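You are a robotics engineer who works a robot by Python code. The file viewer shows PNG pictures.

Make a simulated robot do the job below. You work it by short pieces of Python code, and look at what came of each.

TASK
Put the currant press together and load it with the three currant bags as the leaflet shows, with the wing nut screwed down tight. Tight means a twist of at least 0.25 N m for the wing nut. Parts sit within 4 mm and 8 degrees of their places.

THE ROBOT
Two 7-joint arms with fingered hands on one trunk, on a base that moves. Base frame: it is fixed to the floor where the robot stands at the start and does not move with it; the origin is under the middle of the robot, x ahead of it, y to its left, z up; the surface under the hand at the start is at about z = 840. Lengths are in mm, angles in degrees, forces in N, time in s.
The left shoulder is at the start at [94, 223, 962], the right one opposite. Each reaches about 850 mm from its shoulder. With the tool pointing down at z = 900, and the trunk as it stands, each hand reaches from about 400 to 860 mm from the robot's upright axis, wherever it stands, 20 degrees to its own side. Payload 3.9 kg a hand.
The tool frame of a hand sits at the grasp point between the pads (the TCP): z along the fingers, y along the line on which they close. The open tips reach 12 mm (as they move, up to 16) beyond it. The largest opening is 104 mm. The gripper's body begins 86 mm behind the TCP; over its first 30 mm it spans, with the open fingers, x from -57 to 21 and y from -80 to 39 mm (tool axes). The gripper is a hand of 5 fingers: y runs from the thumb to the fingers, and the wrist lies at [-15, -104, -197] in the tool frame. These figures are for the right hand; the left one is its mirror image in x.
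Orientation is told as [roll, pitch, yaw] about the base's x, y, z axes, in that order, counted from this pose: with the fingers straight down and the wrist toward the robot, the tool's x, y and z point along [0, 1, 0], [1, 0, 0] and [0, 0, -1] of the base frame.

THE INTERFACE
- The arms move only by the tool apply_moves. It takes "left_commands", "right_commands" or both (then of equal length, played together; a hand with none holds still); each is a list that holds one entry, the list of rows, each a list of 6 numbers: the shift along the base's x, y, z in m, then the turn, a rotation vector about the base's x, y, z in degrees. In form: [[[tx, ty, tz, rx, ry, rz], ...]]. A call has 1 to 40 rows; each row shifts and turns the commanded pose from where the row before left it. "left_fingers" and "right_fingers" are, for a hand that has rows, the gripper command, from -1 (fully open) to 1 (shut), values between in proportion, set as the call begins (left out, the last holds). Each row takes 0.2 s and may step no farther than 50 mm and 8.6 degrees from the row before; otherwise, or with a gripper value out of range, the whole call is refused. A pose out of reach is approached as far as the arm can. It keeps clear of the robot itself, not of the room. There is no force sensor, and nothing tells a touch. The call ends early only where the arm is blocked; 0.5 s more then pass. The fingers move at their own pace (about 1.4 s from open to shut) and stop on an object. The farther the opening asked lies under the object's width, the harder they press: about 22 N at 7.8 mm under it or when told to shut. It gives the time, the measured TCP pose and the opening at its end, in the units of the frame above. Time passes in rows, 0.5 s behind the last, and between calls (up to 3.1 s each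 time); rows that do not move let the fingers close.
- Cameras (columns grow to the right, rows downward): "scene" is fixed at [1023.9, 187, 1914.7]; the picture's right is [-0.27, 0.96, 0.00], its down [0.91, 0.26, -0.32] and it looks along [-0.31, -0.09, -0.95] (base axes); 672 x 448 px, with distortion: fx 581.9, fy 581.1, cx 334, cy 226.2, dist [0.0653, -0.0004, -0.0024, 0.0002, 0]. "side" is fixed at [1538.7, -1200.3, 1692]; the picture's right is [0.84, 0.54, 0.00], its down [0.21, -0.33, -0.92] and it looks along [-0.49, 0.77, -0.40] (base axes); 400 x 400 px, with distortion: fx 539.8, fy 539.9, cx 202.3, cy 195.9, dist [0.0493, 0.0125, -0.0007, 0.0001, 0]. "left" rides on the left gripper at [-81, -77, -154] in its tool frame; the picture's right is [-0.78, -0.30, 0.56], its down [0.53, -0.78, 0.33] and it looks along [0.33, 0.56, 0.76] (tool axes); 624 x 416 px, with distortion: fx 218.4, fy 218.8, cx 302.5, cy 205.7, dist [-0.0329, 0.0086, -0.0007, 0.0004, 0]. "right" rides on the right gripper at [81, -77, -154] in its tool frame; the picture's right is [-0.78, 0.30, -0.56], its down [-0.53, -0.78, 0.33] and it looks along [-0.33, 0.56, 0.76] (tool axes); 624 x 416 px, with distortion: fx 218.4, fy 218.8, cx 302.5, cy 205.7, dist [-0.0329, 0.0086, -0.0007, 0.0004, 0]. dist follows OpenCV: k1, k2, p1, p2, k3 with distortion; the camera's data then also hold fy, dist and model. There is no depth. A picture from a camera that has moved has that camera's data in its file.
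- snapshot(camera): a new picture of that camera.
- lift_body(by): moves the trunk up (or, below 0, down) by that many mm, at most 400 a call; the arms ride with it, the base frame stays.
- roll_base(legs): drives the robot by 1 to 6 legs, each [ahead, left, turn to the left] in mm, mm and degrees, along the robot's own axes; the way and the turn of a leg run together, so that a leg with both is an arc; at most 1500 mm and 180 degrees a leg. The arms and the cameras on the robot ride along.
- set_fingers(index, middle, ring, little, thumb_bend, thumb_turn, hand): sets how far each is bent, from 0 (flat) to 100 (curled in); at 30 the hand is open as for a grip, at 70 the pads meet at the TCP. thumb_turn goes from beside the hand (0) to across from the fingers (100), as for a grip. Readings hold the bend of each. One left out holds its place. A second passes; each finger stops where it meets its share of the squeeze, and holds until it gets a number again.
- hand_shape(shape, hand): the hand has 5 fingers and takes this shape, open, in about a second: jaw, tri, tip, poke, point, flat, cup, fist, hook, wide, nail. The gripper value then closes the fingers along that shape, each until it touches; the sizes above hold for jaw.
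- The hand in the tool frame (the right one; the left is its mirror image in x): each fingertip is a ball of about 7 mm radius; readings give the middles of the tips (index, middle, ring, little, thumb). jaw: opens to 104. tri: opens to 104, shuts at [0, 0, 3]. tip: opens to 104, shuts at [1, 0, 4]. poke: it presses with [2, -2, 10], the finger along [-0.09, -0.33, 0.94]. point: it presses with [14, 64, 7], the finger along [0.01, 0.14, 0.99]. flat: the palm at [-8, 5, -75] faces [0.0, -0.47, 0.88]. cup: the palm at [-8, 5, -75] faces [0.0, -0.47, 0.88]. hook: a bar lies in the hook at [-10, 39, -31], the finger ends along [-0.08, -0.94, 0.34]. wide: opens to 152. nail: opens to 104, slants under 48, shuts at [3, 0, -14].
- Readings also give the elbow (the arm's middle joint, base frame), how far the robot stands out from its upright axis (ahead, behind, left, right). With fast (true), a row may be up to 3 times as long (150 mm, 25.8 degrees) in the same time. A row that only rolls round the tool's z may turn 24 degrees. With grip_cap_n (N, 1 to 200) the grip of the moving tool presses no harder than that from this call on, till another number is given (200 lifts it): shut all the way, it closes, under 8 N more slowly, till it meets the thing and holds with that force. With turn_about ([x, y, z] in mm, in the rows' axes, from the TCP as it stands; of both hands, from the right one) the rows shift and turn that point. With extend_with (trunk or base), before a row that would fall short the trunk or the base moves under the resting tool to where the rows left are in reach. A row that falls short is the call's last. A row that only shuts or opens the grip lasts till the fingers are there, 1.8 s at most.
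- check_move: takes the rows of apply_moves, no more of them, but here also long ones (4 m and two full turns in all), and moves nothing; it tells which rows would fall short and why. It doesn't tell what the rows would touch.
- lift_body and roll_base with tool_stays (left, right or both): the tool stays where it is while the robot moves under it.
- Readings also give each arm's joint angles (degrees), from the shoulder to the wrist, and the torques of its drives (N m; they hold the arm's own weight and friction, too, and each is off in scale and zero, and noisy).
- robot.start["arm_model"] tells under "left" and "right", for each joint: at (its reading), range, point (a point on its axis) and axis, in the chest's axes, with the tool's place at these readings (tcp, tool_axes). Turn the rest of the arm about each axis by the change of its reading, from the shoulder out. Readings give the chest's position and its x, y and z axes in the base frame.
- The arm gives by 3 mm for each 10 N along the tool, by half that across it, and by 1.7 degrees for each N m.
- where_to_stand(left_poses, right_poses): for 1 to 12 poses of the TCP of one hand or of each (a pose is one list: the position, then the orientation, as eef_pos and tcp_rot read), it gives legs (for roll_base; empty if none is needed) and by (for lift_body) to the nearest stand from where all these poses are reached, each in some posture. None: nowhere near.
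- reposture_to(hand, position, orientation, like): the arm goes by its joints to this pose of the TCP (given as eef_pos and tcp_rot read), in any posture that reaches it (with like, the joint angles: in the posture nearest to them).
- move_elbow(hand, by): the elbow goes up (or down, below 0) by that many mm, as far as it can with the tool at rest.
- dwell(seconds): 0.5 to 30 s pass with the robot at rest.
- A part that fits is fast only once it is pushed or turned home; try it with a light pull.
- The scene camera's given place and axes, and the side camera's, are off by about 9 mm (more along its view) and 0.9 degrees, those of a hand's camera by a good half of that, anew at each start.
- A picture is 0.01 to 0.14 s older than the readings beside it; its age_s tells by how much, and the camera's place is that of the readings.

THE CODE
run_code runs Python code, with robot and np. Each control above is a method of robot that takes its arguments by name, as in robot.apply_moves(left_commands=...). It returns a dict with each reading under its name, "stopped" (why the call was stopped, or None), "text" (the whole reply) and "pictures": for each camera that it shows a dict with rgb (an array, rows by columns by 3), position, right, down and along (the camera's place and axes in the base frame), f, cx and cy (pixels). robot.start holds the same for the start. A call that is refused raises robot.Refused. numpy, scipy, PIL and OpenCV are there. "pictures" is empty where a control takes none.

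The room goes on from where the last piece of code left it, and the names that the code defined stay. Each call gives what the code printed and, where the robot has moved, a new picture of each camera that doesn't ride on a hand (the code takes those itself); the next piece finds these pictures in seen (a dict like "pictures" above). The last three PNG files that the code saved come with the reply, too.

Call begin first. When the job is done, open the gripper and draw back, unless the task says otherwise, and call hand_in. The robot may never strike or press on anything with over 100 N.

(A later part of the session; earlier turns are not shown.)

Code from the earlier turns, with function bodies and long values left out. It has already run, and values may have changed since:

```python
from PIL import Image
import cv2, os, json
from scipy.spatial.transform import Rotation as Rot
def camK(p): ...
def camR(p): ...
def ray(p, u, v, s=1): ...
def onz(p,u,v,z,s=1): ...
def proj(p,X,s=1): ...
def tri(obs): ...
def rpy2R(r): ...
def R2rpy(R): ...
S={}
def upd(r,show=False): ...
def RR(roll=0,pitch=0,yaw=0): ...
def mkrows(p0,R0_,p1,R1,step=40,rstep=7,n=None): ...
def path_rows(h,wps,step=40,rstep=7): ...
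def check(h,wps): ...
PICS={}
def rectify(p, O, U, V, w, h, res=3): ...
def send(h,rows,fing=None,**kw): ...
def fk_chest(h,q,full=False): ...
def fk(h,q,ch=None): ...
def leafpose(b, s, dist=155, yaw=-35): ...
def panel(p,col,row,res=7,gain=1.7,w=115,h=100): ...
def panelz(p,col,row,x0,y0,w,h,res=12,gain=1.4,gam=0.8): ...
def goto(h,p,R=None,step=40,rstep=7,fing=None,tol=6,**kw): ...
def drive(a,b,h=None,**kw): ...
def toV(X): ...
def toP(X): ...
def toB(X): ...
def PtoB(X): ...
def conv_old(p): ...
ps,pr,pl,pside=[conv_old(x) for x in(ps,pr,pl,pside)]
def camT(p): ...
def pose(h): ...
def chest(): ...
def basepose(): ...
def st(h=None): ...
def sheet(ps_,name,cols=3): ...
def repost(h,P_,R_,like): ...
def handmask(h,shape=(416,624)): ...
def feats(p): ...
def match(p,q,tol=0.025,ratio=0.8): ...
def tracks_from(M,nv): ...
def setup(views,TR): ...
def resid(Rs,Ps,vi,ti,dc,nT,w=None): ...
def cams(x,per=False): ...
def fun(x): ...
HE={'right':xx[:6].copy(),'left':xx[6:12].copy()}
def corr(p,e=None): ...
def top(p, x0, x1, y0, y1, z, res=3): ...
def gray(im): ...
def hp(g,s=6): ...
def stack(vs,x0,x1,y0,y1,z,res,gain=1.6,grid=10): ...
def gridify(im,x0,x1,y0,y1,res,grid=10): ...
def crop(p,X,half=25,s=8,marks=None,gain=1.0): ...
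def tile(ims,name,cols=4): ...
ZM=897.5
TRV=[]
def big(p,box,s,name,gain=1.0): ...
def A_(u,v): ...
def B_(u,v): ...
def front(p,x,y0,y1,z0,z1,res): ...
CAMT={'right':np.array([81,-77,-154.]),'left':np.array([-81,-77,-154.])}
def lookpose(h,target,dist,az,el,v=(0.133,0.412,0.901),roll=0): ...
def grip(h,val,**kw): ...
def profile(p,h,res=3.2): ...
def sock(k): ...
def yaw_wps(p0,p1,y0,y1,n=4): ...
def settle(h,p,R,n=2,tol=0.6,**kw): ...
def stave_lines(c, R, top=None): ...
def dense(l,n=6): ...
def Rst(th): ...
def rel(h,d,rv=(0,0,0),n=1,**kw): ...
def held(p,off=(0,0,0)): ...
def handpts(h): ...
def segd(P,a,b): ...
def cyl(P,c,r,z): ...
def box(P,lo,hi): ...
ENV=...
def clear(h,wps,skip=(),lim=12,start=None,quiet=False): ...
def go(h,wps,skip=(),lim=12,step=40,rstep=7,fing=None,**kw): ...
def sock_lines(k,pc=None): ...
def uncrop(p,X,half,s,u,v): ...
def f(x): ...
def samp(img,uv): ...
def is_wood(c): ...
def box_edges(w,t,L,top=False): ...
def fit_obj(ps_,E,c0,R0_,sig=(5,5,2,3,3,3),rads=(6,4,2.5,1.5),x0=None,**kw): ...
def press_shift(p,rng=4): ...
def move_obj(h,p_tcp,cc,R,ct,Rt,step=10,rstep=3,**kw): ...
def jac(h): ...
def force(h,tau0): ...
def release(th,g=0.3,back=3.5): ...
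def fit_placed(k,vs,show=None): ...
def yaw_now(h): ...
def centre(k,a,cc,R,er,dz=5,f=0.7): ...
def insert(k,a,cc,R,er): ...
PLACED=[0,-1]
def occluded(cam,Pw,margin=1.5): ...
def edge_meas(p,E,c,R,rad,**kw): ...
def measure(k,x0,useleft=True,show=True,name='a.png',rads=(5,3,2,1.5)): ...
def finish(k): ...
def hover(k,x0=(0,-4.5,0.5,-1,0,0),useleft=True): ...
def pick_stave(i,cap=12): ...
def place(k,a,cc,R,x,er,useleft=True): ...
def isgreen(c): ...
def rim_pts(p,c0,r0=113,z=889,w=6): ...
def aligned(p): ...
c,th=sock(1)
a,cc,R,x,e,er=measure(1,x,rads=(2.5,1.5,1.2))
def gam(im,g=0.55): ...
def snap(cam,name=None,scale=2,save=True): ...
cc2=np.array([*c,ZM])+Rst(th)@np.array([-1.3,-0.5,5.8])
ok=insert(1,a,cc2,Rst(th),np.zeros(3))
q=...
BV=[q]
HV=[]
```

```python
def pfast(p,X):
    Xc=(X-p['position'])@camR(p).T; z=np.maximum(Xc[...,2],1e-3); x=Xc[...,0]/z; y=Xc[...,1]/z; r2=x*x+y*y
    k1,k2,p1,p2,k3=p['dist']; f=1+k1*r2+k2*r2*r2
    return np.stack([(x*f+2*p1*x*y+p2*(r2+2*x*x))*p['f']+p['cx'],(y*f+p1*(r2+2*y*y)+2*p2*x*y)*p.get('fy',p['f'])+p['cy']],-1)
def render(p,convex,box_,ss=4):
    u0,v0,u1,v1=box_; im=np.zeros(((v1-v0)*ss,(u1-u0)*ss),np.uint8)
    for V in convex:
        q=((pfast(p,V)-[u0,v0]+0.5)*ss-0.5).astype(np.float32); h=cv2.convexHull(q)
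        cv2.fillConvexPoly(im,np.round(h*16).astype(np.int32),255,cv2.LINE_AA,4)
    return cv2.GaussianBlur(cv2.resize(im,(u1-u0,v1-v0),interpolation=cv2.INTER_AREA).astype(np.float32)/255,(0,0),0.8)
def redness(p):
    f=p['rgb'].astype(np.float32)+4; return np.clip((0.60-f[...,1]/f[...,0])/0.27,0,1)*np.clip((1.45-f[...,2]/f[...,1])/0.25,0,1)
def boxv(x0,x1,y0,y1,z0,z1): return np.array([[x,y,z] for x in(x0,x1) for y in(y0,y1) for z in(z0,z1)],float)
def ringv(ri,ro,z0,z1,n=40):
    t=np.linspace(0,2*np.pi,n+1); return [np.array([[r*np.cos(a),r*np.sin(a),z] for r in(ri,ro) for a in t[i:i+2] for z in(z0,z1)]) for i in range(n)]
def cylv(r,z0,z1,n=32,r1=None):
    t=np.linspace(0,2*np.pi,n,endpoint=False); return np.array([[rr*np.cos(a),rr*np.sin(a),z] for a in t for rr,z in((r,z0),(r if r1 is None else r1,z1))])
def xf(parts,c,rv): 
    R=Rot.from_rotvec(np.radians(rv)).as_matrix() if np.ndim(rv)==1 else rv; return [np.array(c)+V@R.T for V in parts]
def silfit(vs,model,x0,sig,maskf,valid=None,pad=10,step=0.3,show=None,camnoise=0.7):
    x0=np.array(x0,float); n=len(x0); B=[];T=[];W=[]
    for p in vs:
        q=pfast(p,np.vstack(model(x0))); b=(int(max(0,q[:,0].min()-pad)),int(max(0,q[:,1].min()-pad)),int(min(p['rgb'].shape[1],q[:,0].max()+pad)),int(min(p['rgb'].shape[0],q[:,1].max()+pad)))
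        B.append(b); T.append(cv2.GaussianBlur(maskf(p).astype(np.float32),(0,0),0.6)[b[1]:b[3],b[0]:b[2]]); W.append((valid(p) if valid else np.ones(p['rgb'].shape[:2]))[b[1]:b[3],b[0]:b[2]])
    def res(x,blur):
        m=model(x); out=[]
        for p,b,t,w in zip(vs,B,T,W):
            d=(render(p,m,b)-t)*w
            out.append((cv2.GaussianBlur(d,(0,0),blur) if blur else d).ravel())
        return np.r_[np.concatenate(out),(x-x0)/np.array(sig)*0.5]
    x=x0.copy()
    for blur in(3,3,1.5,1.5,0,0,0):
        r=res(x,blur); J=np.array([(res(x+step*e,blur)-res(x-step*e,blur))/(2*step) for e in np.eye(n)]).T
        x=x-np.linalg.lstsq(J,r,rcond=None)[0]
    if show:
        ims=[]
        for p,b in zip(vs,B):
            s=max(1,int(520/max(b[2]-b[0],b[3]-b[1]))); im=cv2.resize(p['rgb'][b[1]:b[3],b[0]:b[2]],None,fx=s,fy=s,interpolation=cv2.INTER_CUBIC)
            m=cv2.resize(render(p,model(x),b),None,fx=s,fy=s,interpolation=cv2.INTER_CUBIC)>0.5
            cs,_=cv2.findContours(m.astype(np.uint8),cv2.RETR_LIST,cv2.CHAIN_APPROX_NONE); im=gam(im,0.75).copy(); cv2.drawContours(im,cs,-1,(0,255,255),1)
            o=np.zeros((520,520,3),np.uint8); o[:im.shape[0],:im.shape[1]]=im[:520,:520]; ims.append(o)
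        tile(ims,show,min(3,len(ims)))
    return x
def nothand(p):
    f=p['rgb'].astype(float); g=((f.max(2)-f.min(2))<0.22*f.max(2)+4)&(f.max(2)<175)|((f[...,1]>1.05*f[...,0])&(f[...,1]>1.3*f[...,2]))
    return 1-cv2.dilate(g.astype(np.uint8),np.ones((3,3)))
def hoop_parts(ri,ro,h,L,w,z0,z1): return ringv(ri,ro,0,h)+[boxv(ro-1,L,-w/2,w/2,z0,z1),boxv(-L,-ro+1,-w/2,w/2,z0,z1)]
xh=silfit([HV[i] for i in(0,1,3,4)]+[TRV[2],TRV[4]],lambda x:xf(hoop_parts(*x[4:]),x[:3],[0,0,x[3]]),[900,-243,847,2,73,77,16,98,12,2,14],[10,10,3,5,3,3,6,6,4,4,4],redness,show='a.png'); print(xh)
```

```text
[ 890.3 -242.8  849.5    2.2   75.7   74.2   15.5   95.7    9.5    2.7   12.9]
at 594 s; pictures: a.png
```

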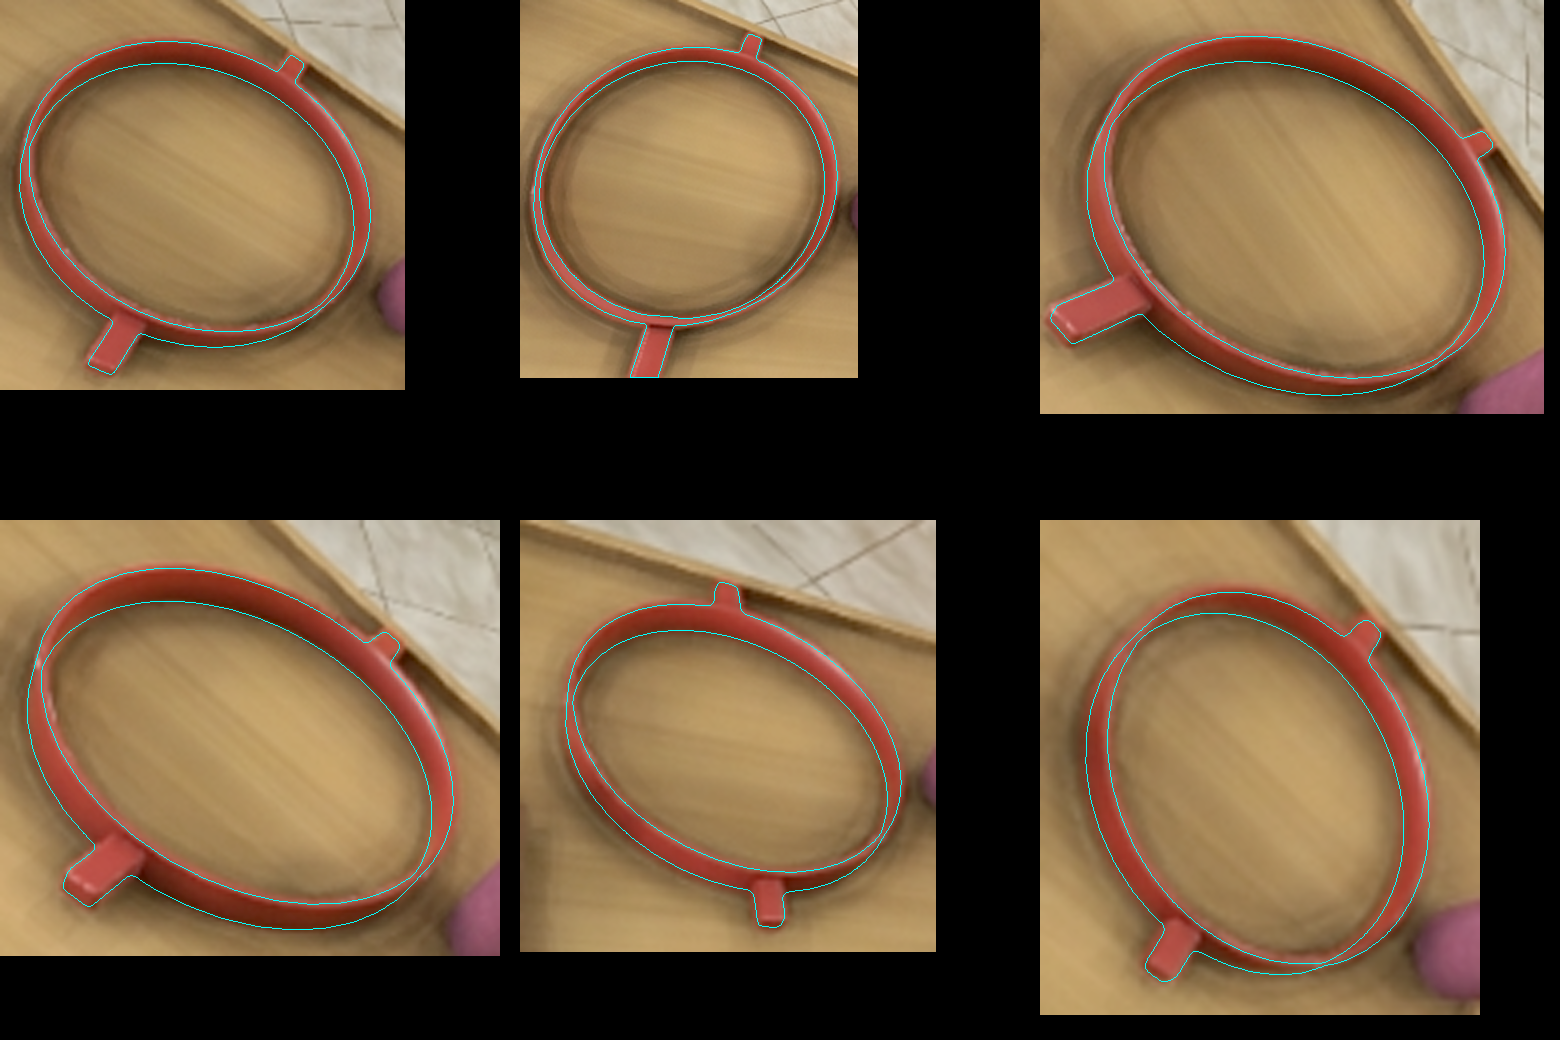

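```python
HOOP=hoop_parts(74.2,75.8,16,95.8,10,2.7,13.2)
def hoopfit(vs,c0,R0_,sig=(8,8,8,8,8,8),show='a.png'):
    x=silfit(vs,lambda x:xf(HOOP,np.array(c0)+x[:3],Rot.from_rotvec(np.radians(x[3:])).as_matrix()@R0_),np.zeros(6),sig,redness,valid=nothand,show=show)
    return np.array(c0)+x[:3],Rot.from_rotvec(np.radians(x[3:])).as_matrix()@R0_
def Rz(a): return Rot.from_euler('z',a,degrees=True).as_matrix()
Pg=np.array([805.8,-246.1,862.])
go('right',[(Pg+[0,0,110],RR(0,0,2.2))],fing=0.2)
goto('right',Pg+[0,0,30],RR(0,0,2.2),step=20); rel('right',[0,0,0])
p=snap('right',None,save=False); ch,Rh=hoopfit([p],[890.3,-242.8,849.3],Rz(2.2),sig=(5,5,0.3,0.1,0.1,2),show=None); print(ch,Rot.from_matrix(Rh).as_rotvec(degrees=True),p['tcp'][0])
tgt=ch+Rh@np.array([-84.6,0,0]); tgt[2]=862; rel('right',tgt-p['tcp'][0],n=4); tau0=np.array(S['right_joint torques']); st('right')
q0=snap('right',None,save=False)
grip('right',1.0,grip_cap_n=22); print(S['right_opening'],S['right_fingertips'],force('right',tau0))
q1=snap('right',None,save=False)
rel('right',[0,0,20],n=4); rel('right',[0,0,0],n=3); print(S['right_opening'],S['right_fingertips'],force('right',tau0))
q2=snap('right',None,save=False)
tile([crop(q,q['tcp'][0]+[40,0,0],half=90,s=3,gain=1.3) for q in(q0,q1,q2)],'b.png',3)
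ch2,Rh2=hoopfit([q2],ch+[0,0,20],Rh); print(ch2,Rot.from_matrix(Rh2).as_rotvec(degrees=True),q2['tcp'][0])
```

```text
[ 890.  -244.3  849.2] [ 0.1 -0.1  2.1] [ 805.5 -246.1  891.9]
right pos [ 806.  -247.5  863.1] rot [0.1 0.  2.2] open 39.0 q [59.9, 35.7, -62.3, 69.0, 45.7, -55.6, 31.4] elb [ 427.8 -389.3 1080.2]
base [168.2   6.    0.3] trunk [-327.0, 64.0] t 599.2
17.8 [[8.1, 14.8, 3.9], [-9.1, 16.3, 4.0], [-25.6, -6.7, -58.4], [-35.8, -7.6, -64.3], [0.0, -19.4, 2.5]] [ 1.2  0.  -2.7]
16.3 [[8.1, 16.9, 4.3], [-8.8, 17.5, 5.4], [-25.5, -4.1, -66.5], [-37.3, -4.5, -71.3], [0.0, -16.8, 2.7]] [-0.4  0.2 -5.9]
[ 887.4 -243.   858.3] [-0.9  6.5  2.3] [ 804.5 -247.1  879.9]
at 602 s; pictures: scene, side, b.png, a.png
```

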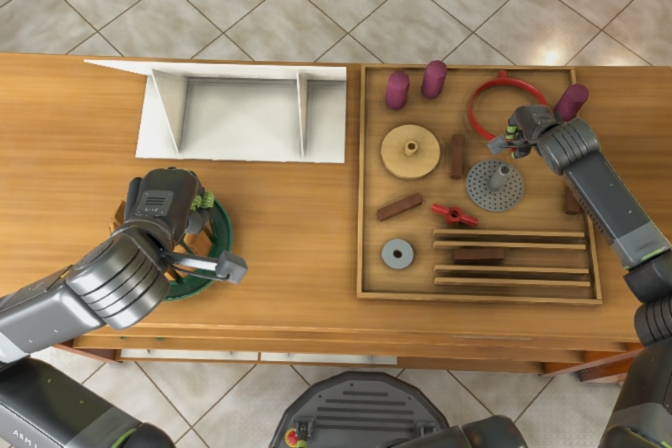

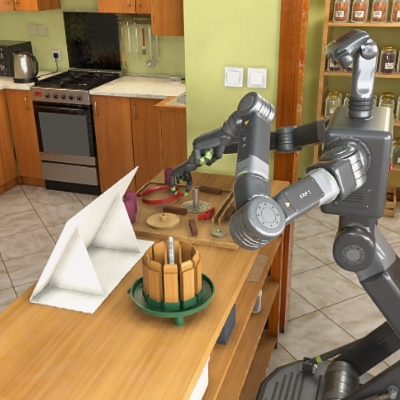

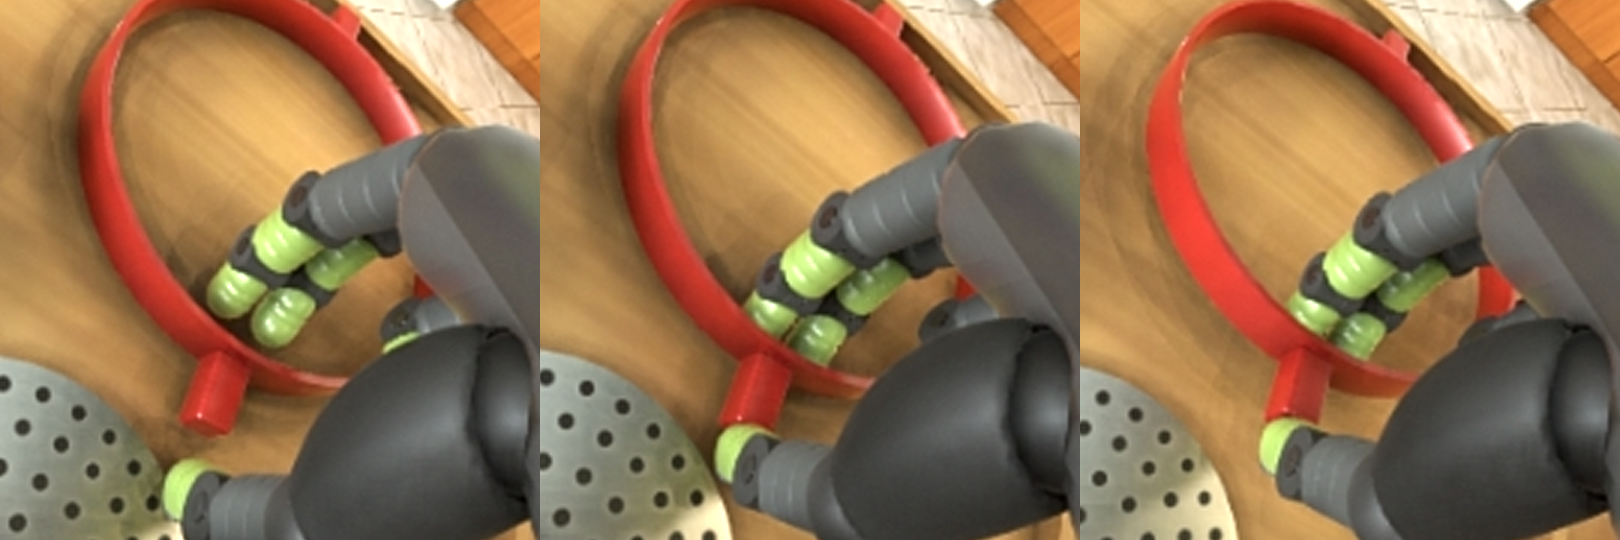

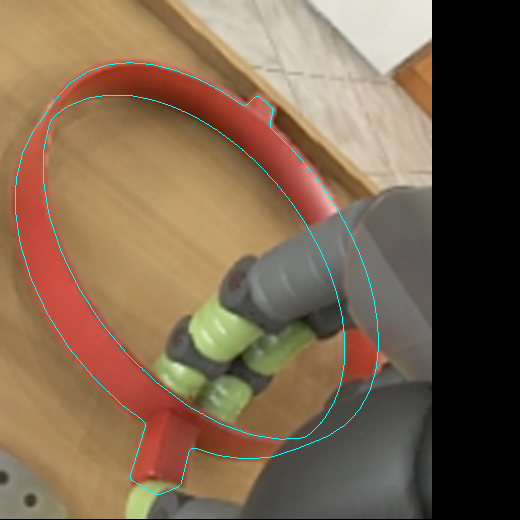

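```python
print('tube top before',tri([A_(1160,440),B_(1182,240)]))
print('tube top HV',tri([(HV[0],150,367),(HV[4],750-624,660-416)]))
sn=snap('scene',None,save=False); sd=snap('side',None,save=False)
print('scene old',onz(ps,528,198,852),'new',onz(sn,494,185,852))
Image.fromarray(cv2.resize(sn['rgb'][50:270,400:640],None,fx=4,fy=4,interpolation=cv2.INTER_CUBIC)).save('a.png')
Image.fromarray(cv2.resize(sd['rgb'][140:260,120:280],None,fx=6,fy=6,interpolation=cv2.INTER_CUBIC)).save('b.png')
sheet([HV[4],p,q0,q2],'sheet.png',2)
print(HV[4]['tcp'][0],HV[4]['position'],p['position'])
```

```text
tube top before (array([ 705.1, -274.2,  921.9]), [0.4, 0.4])
tube top HV (array([ 703.1, -275.1,  921.5]), [0.0, 0.0])
scene old [ 690.2 -296.   852. ] new [ 716.1 -232.2  852. ]
[ 761.1 -379.7  980.2] [ 649.7 -317.7 1113.1] [ 727.8 -168.9 1039.9]
at 602 s; pictures: a.png, b.png, sheet.png
```

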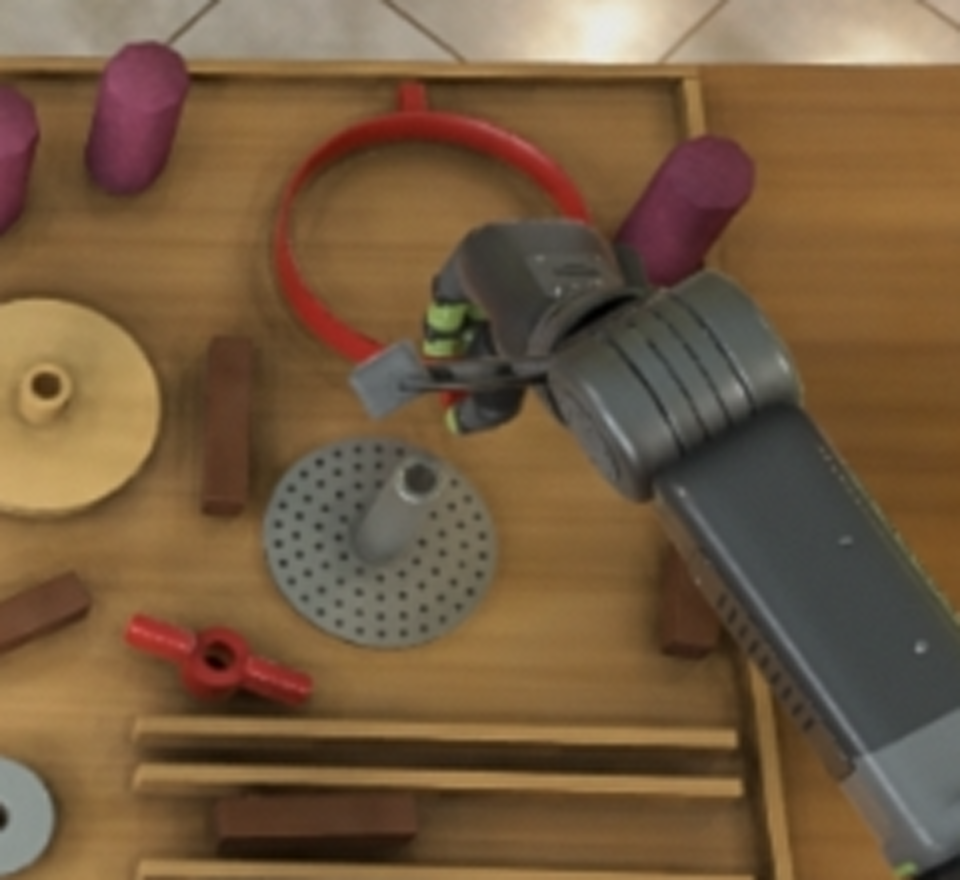

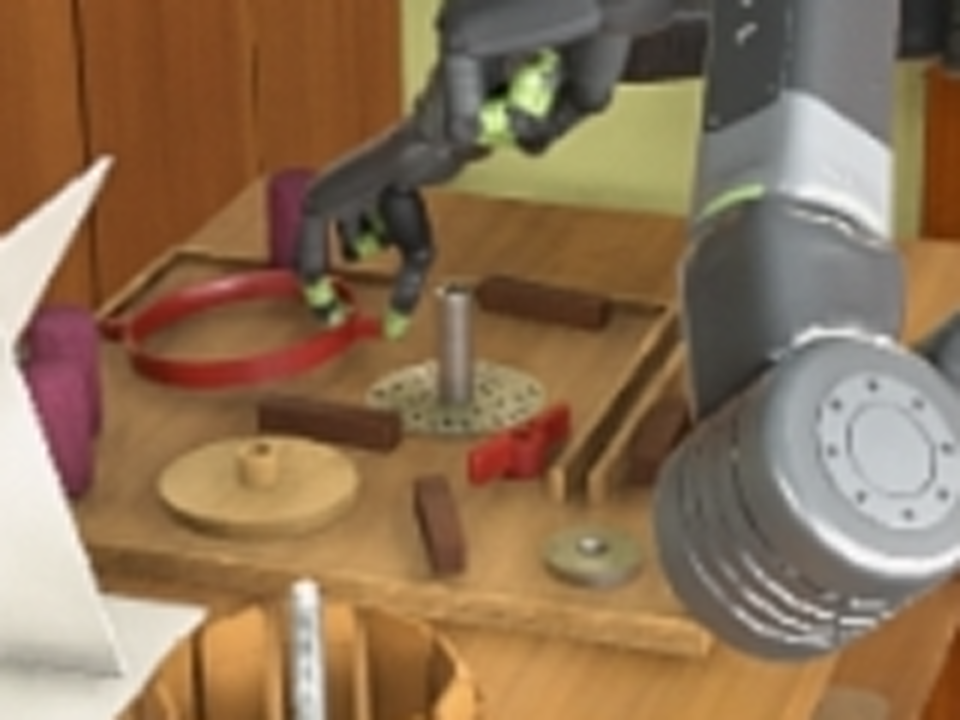

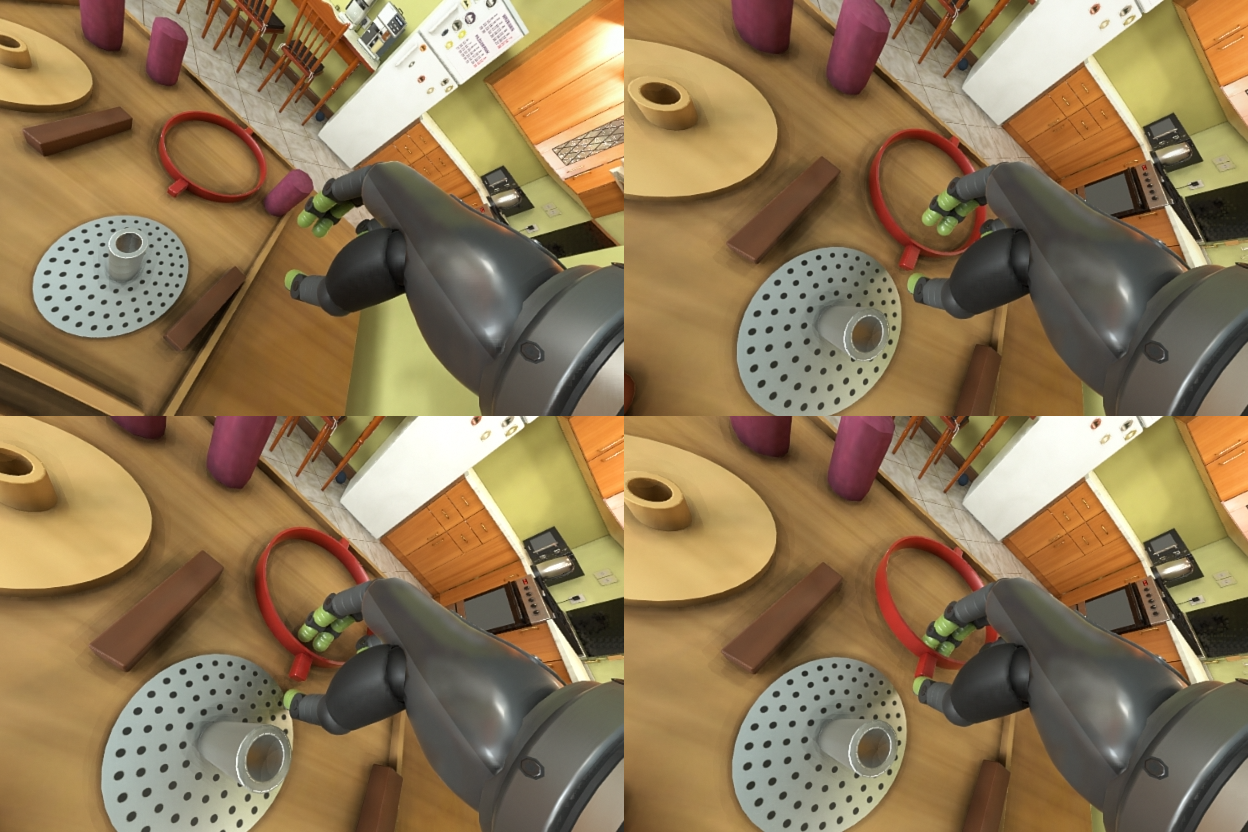

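```python
def hoopstate(c0,R0_,show=None,vs=None):
    q=snap('right',None,save=False); c,R=hoopfit([q]+(vs or []),c0,R0_,show=show); P_,Rt=q['tcp']
    print('hoop',c,Rot.from_matrix(R).as_rotvec(degrees=True),'in hand',Rt.T@(c-P_),'open',S['right_opening']); return c,R,q
rel('right',[0,0,3],[0,-8,0],n=4); rel('right',[0,0,0],n=2)
c_,R_,q=hoopstate(ch2+[0,0,10],Rot.from_euler('y',-5,degrees=True).as_matrix()@Rh2)
upd(robot.dwell(seconds=4))
c_,R_,q=hoopstate(c_,R_,show='a.png'); print(S['right_fingertips'],force('right',tau0))
```

```text
hoop [ 889.1 -243.4  873.9] [-0.5 -0.7  2.1] in hand [ 0.6 81.8 22.3] open 16.3
hoop [ 888.6 -242.2  874.2] [-0.9 -1.2  3.3] in hand [ 1.8 81.3 21.8] open 16.3
[[8.1, 16.3, 5.7], [-8.9, 17.8, 4.1], [-25.5, -4.1, -66.5], [-37.3, -4.5, -71.3], [-0.5, -18.0, 3.1]] [ 0.3  0.5 -5.8]
at 608 s; pictures: scene, side, a.png
```

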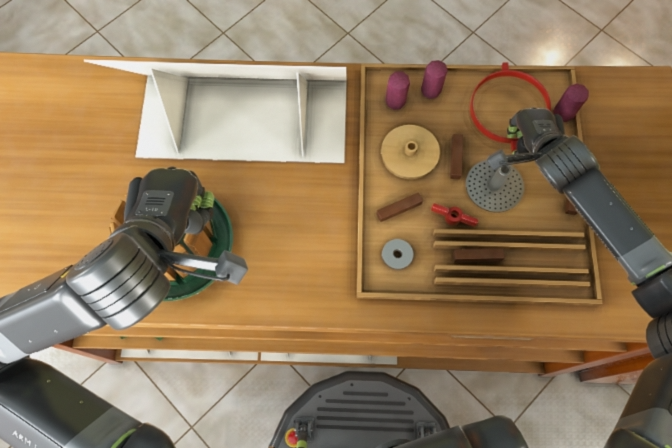

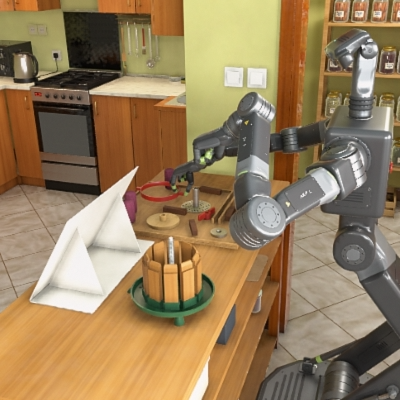

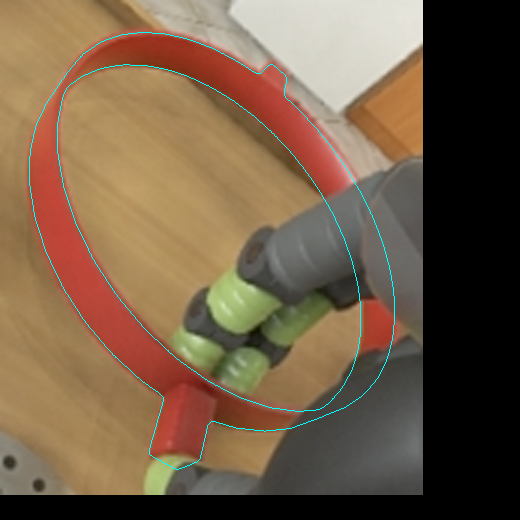

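```python
P_,Rt=q['tcp']; HIN=(Rt.T@(c_-P_),Rt.T@R_)
def tcp_for(inh,c,R): 
    Rt=R@inh[1].T; return np.array(c)-Rt@inh[0],Rt
def obj_now(inh,h='right'):
    P_,Rt=pose(h); return P_+Rt@inh[0],Rt@inh[1]
rel('right',[0,0,130],n=7)
goto('left',[530,330,1260],RR(0,-10,0))
wps=[tcp_for(HIN,[750,-150,1080],Rz(30)),tcp_for(HIN,[620,-60,1110],Rz(91))]
go('right',wps,step=25,rstep=5)
c_,R_,q=hoopstate(*obj_now(HIN))
drive(110,560,0)
c_,R_,q=hoopstate(*obj_now(HIN)); st()
```

```text
hoop [ 620.6  -55.2 1099.9] [-3.2 -1.8 92.7] in hand [ 0.7 83.2 31.2] open 16.1
base [108.5 567.1   0.4]
hoop [ 562.2  509.9 1099.7] [-2.7 -1.9 92.5] in hand [-0.1 84.9 32.2] open 16.4
left pos [ 466.7  892.7 1260.1] rot [ 0.2 -9.9  0.4] open 96.0 q [84.0, 71.3, -29.6, 126.1, 82.4, -105.3, 45.1] elb [ 234.6 1099.4 1224.3]
right pos [ 562.4  421.2 1122.5] rot [ 0.6 -7.  90. ] open 16.4 q [73.4, 43.4, -48.0, 92.5, 108.9, -87.8, -40.5] elb [ 365.6  133.4 1160.2]
base [108.5 567.1   0.4] trunk [-335.0, 56.0] t 620.2
at 620 s; pictures: scene, side
```

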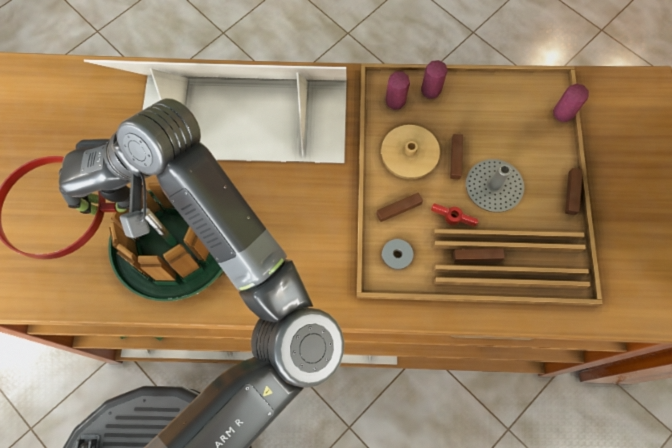

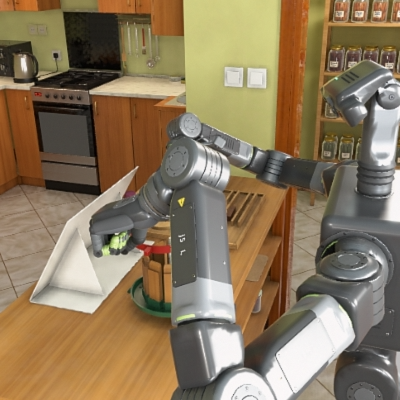

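```python
P_,Rt=q['tcp']; HIN=(Rt.T@(c_-P_),Rt.T@R_)
wps=[tcp_for(HIN,[545,700,1080],Rz(55)),tcp_for(HIN,[545,700,865],Rz(55))]
go('right',wps,step=30,rstep=6,skip=('table',))
c_,R_,q=hoopstate(*obj_now(HIN),show='a.png'); st('right'); print(S['right_fingertips'])
```

```text
hoop [541.4 697.9 865.6] [-1.5  3.3 53.9] in hand [ 1.  79.8 29.3] open 16.4
right pos [492.6 630.9 885.3] rot [ 3.6 -7.2 52.2] open 16.4 q [55.1, 27.1, -78.1, 113.4, 38.0, -57.1, 35.2] elb [ 375.2  215.  1040.2]
base [108.5 567.1   0.4] trunk [-327.0, 64.0] t 623.7
[[8.8, 15.2, 3.4], [-9.0, 16.6, 4.7], [-25.5, -4.1, -66.5], [-37.3, -4.5, -71.3], [-1.0, -19.1, 3.2]]
at 624 s; pictures: scene, side, a.png
```

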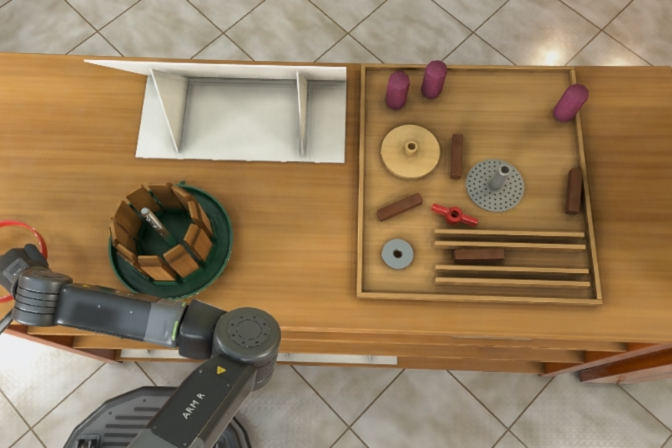

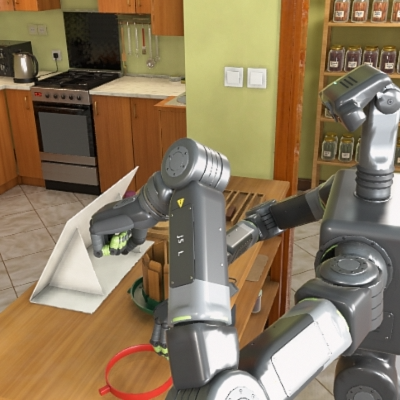

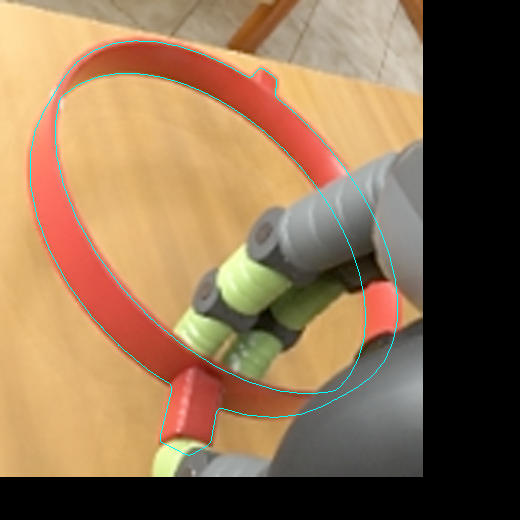

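```python
def lower_until(h,maxd,step=3,thr=6,pre=1.5,v=(0,0,-1),log=True):
    v=np.array(v,float); rel(h,v*pre); z0=pose(h)[0]@v-pre; t0=np.array(S[h+'_joint torques']); d=pre; L=[]
    while d<maxd:
        rel(h,v*step); d+=step; F=-force(h,t0)@v; L.append((round(float(d),1),round(float(pose(h)[0]@v-z0),1),round(float(F),1)))
        if F>thr: break
    if log: print(L)
    return F>thr,pose(h)[0]@v-z0
rel('right',[0,0,-8],n=2)
print(lower_until('right',28,3,6)); print(pose('right')[0])
rel('right',[0,0,1.5]); grip('right',0.2); rel('right',[0,0,60],n=4)
go('right',[([480,600,1010],RR(0,0,20))])
q=snap('right',None,save=False); V2=[q]
go('right',[([560,590,1000],RR(0,0,10))]); rel('right',[0,0,0]); V2.append(snap('right',None,save=False))
go('right',[([470,520,1100],RR(0,0,0))]); 
go('left',[([560,860,1030],RR(0,0,-10))]); rel('left',[0,0,0]); V2.append(snap('left',None,save=False))
ch,Rh=hoopfit(V2,[542,699,842],Rz(54),sig=(10,10,3,.1,.1,8)); print(ch,Rot.from_matrix(Rh).as_rotvec(degrees=True))
```

```text
[(4.5, 4.7, -1.0), (7.5, 10.0, -1.2), (10.5, 12.4, -1.0), (13.5, 15.9, 0.8), (16.5, 17.4, 0.4), (19.5, 21.2, -2.1), (22.5, 23.2, 2.5), (25.5, 23.4, 9.0)]
(np.True_, np.float64(23.399999999999977))
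[492.1 627.9 855.2]
[542.5 697.5 840.7] [ 0.4  0.  52.2]
at 641 s; pictures: scene, side, a.png
```

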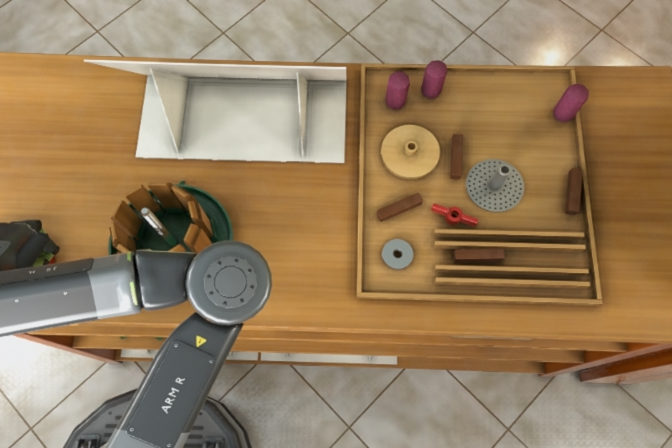

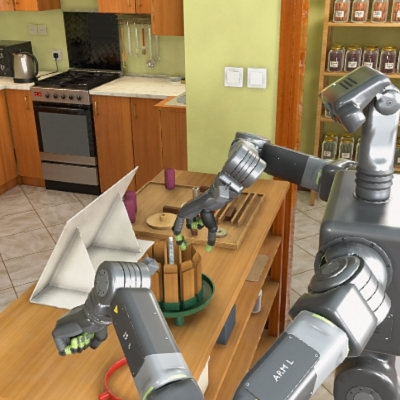

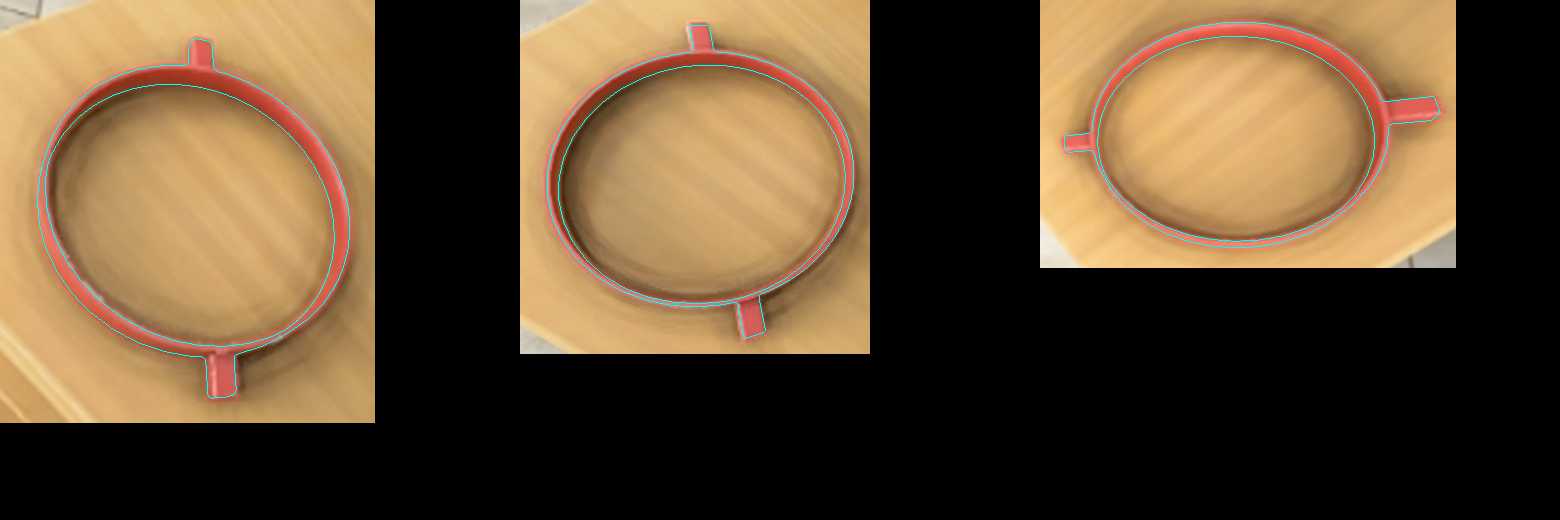

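```python
hy=52.2; hc=np.array([542.5,697.5,840.3])
GR_={'right':(np.array([-88,0,10.2]),20),'left':(np.array([88,0,10.2]),-20)}
def lugpose(h,c,yaw,up=0):
    o,roll=GR_[h]; R=RR(roll,0,yaw-90); return np.array(c)+Rz(yaw)@o-3.5*R[:,2]+[0,0,up],R
for h in('right','left'):
    upd(robot.hand_shape(shape='tip',hand=h)); grip(h,0.4); print(h,S[h+'_opening'],S[h+'_fingertips'])
for h in('left','right'):
    P1,R1=lugpose(h,hc,hy,110); P2,R2=lugpose(h,hc,hy,28)
    go(h,[(P1,R1),(P2,R2)],step=30,skip=('table',)); rel(h,[0,0,0])
st()
qr=snap('right',None,save=False); ql=snap('left',None,save=False)
def mk_tips(h): 
    P_,R_=pose(h); return [[P_+R_@np.array(t)] for t in(S[h+'_fingertips'][0],S[h+'_fingertips'][4])]
mk=mk_tips('right')+mk_tips('left')+[[hc+Rz(hy)@GR_[h][0]] for h in GR_]
tile([crop(q,hc+[0,0,20],half=130,s=3,marks=mk) for q in(qr,ql)],'a.png',2)
```

```text
right 27.7 [[-0.5, 21.5, 3.6], [-8.4, -4.5, -46.9], [-24.0, -7.1, -54.5], [-36.1, -8.6, -61.9], [-0.6, -22.6, 3.1]]
left 30.0 [[-1.0, 21.2, 3.8], [8.7, -3.6, -46.8], [25.3, -6.7, -54.8], [36.6, -7.7, -62.4], [0.0, -22.4, 3.2]]
left pos [598.6 770.7 883.9] rot [-20.2  -0.1 -37.7] open 31.9 q [45.4, 48.2, -48.3, 88.6, 86.8, -59.7, -9.1] elb [ 289.6 1029.4 1056.3]
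right pos [488.2 629.2 882.6] rot [ 19.9  -0.5 -37.7] open 29.7 q [75.8, 3.8, -105.9, 110.2, 35.1, -103.9, 153.9] elb [ 440.9  345.8 1120.8]
base [108.5 567.1   0.4] trunk [-327.0, 64.0] t 652.5
at 653 s; pictures: scene, side, a.png
```

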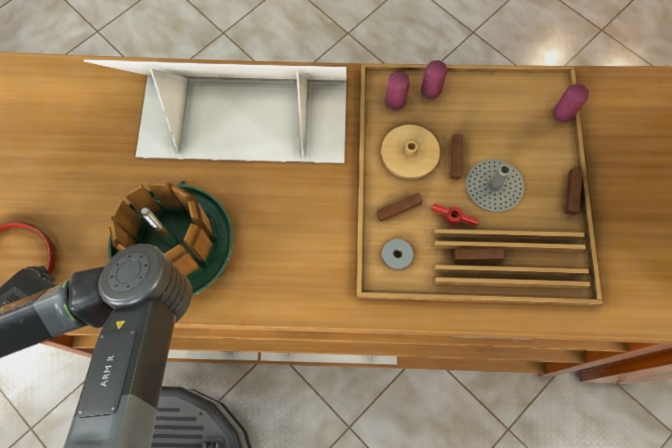

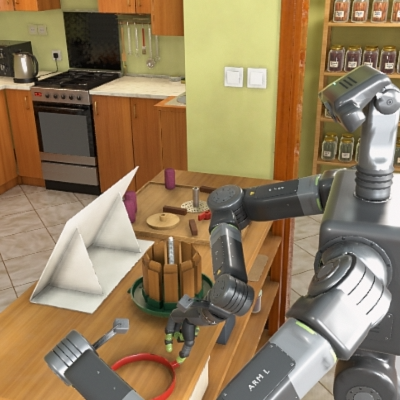

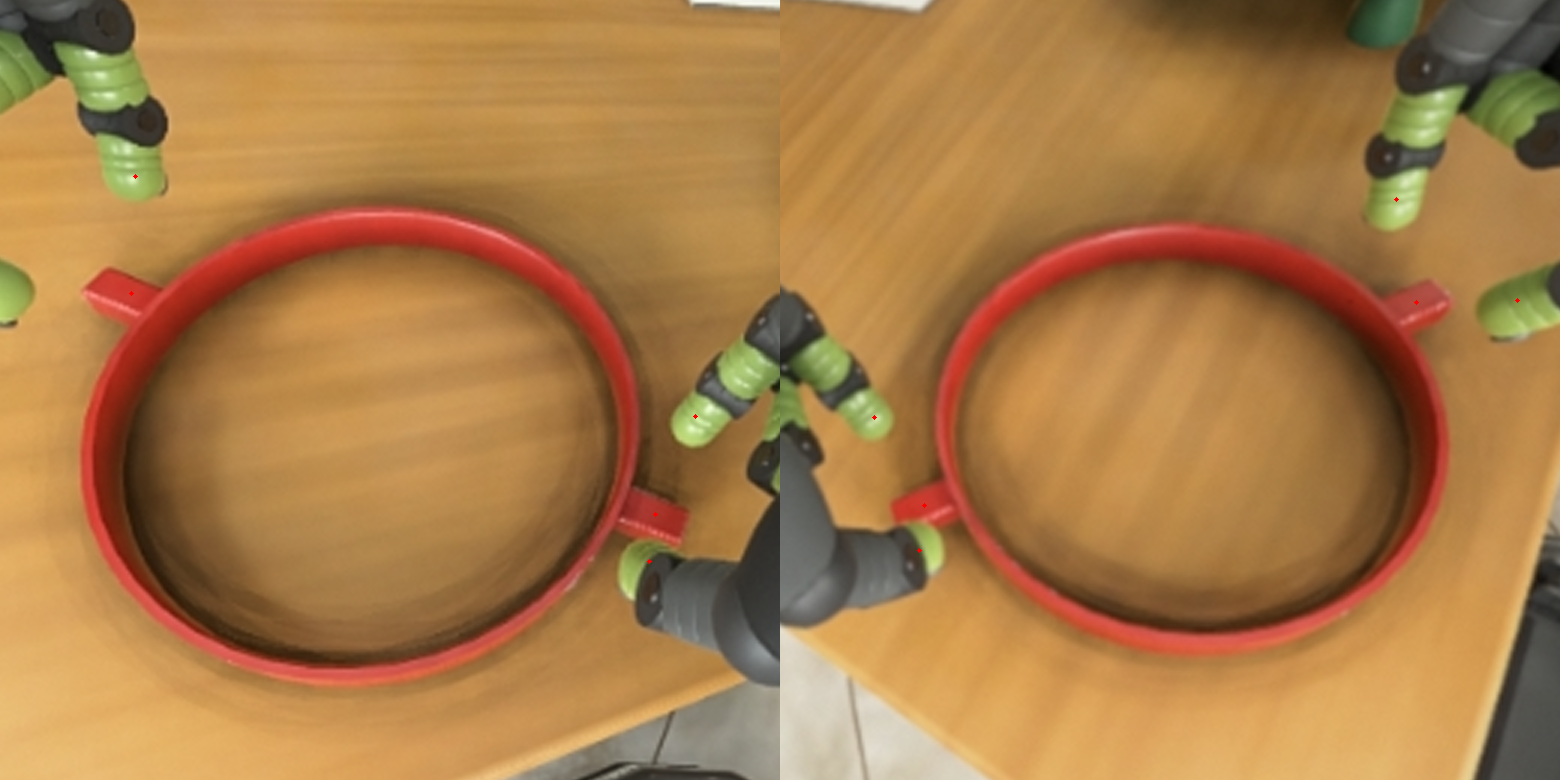

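```python
def send2(rl,rr_,fing=None,**kw):
    r=None
    for i in range(0,len(rl),40):
        a={'left_commands':[rl[i:i+40]],'right_commands':[rr_[i:i+40]]}
        if fing is not None: a['left_fingers']=a['right_fingers']=fing
        r=upd(robot.apply_moves(**a,**kw))
        if r.get('stopped'): break
    return r
def row(d,rv=(0,0,0)): return list(map(float,np.r_[toB(d)/1000,toB(rv)]))
def rel2(d,n=1,**kw): return send2([row(np.array(d)/n)]*n,[row(np.array(d)/n)]*n,**kw)
dl=lugpose('left',hc,hy)[0]-ql['tcp'][0]; dr=lugpose('right',hc,hy)[0]-qr['tcp'][0]; print(dl,dr)
send2([row(dl/4)]*4,[row(dr/4)]*4); rel2([0,0,0])
print(pose('left')[0]-lugpose('left',hc,hy)[0],pose('right')[0]-lugpose('right',hc,hy)[0])
rel2([0,0,0],fing=1.0,grip_cap_n=16); rel2([0,0,0],n=2)
for h in GR_: print(h,S[h+'_opening'],S[h+'_fingertips'][0],S[h+'_fingertips'][4])
rel2([0,0,15],n=3); rel2([0,0,0])
for h in GR_: print(h,S[h+'_opening'],S[h+'_fingertips'][0],S[h+'_fingertips'][4])
qr=snap('right',None,save=False); ql=snap('left',None,save=False)
ch,Rh=hoopfit([qr,ql],hc+[0,0,15],Rz(hy),show=None); print(ch,Rot.from_matrix(Rh).as_rotvec(degrees=True))
tile([crop(q,hc+[0,0,20],half=130,s=3) for q in(qr,ql)],'a.png',2)
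```

```text
[ -1.5  -3.2 -29.6] [ -0.4  -2.8 -27.8]
[ 0.2 -1.4 -1.6] [ 0.5 -1.6 -0.4]
right 3.6 [1.2, 8.3, 4.5] [0.0, -13.8, 3.5]
left 7.4 [-0.3, 9.3, 3.7] [0.3, -10.9, 2.9]
right 3.6 [1.2, 8.3, 4.5] [0.0, -13.8, 3.5]
left 7.5 [-0.3, 9.3, 3.7] [0.3, -10.9, 2.9]
[541.1 698.1 856.7] [ 1.6  0.6 51.9]
at 659 s; pictures: scene, side, a.png
```

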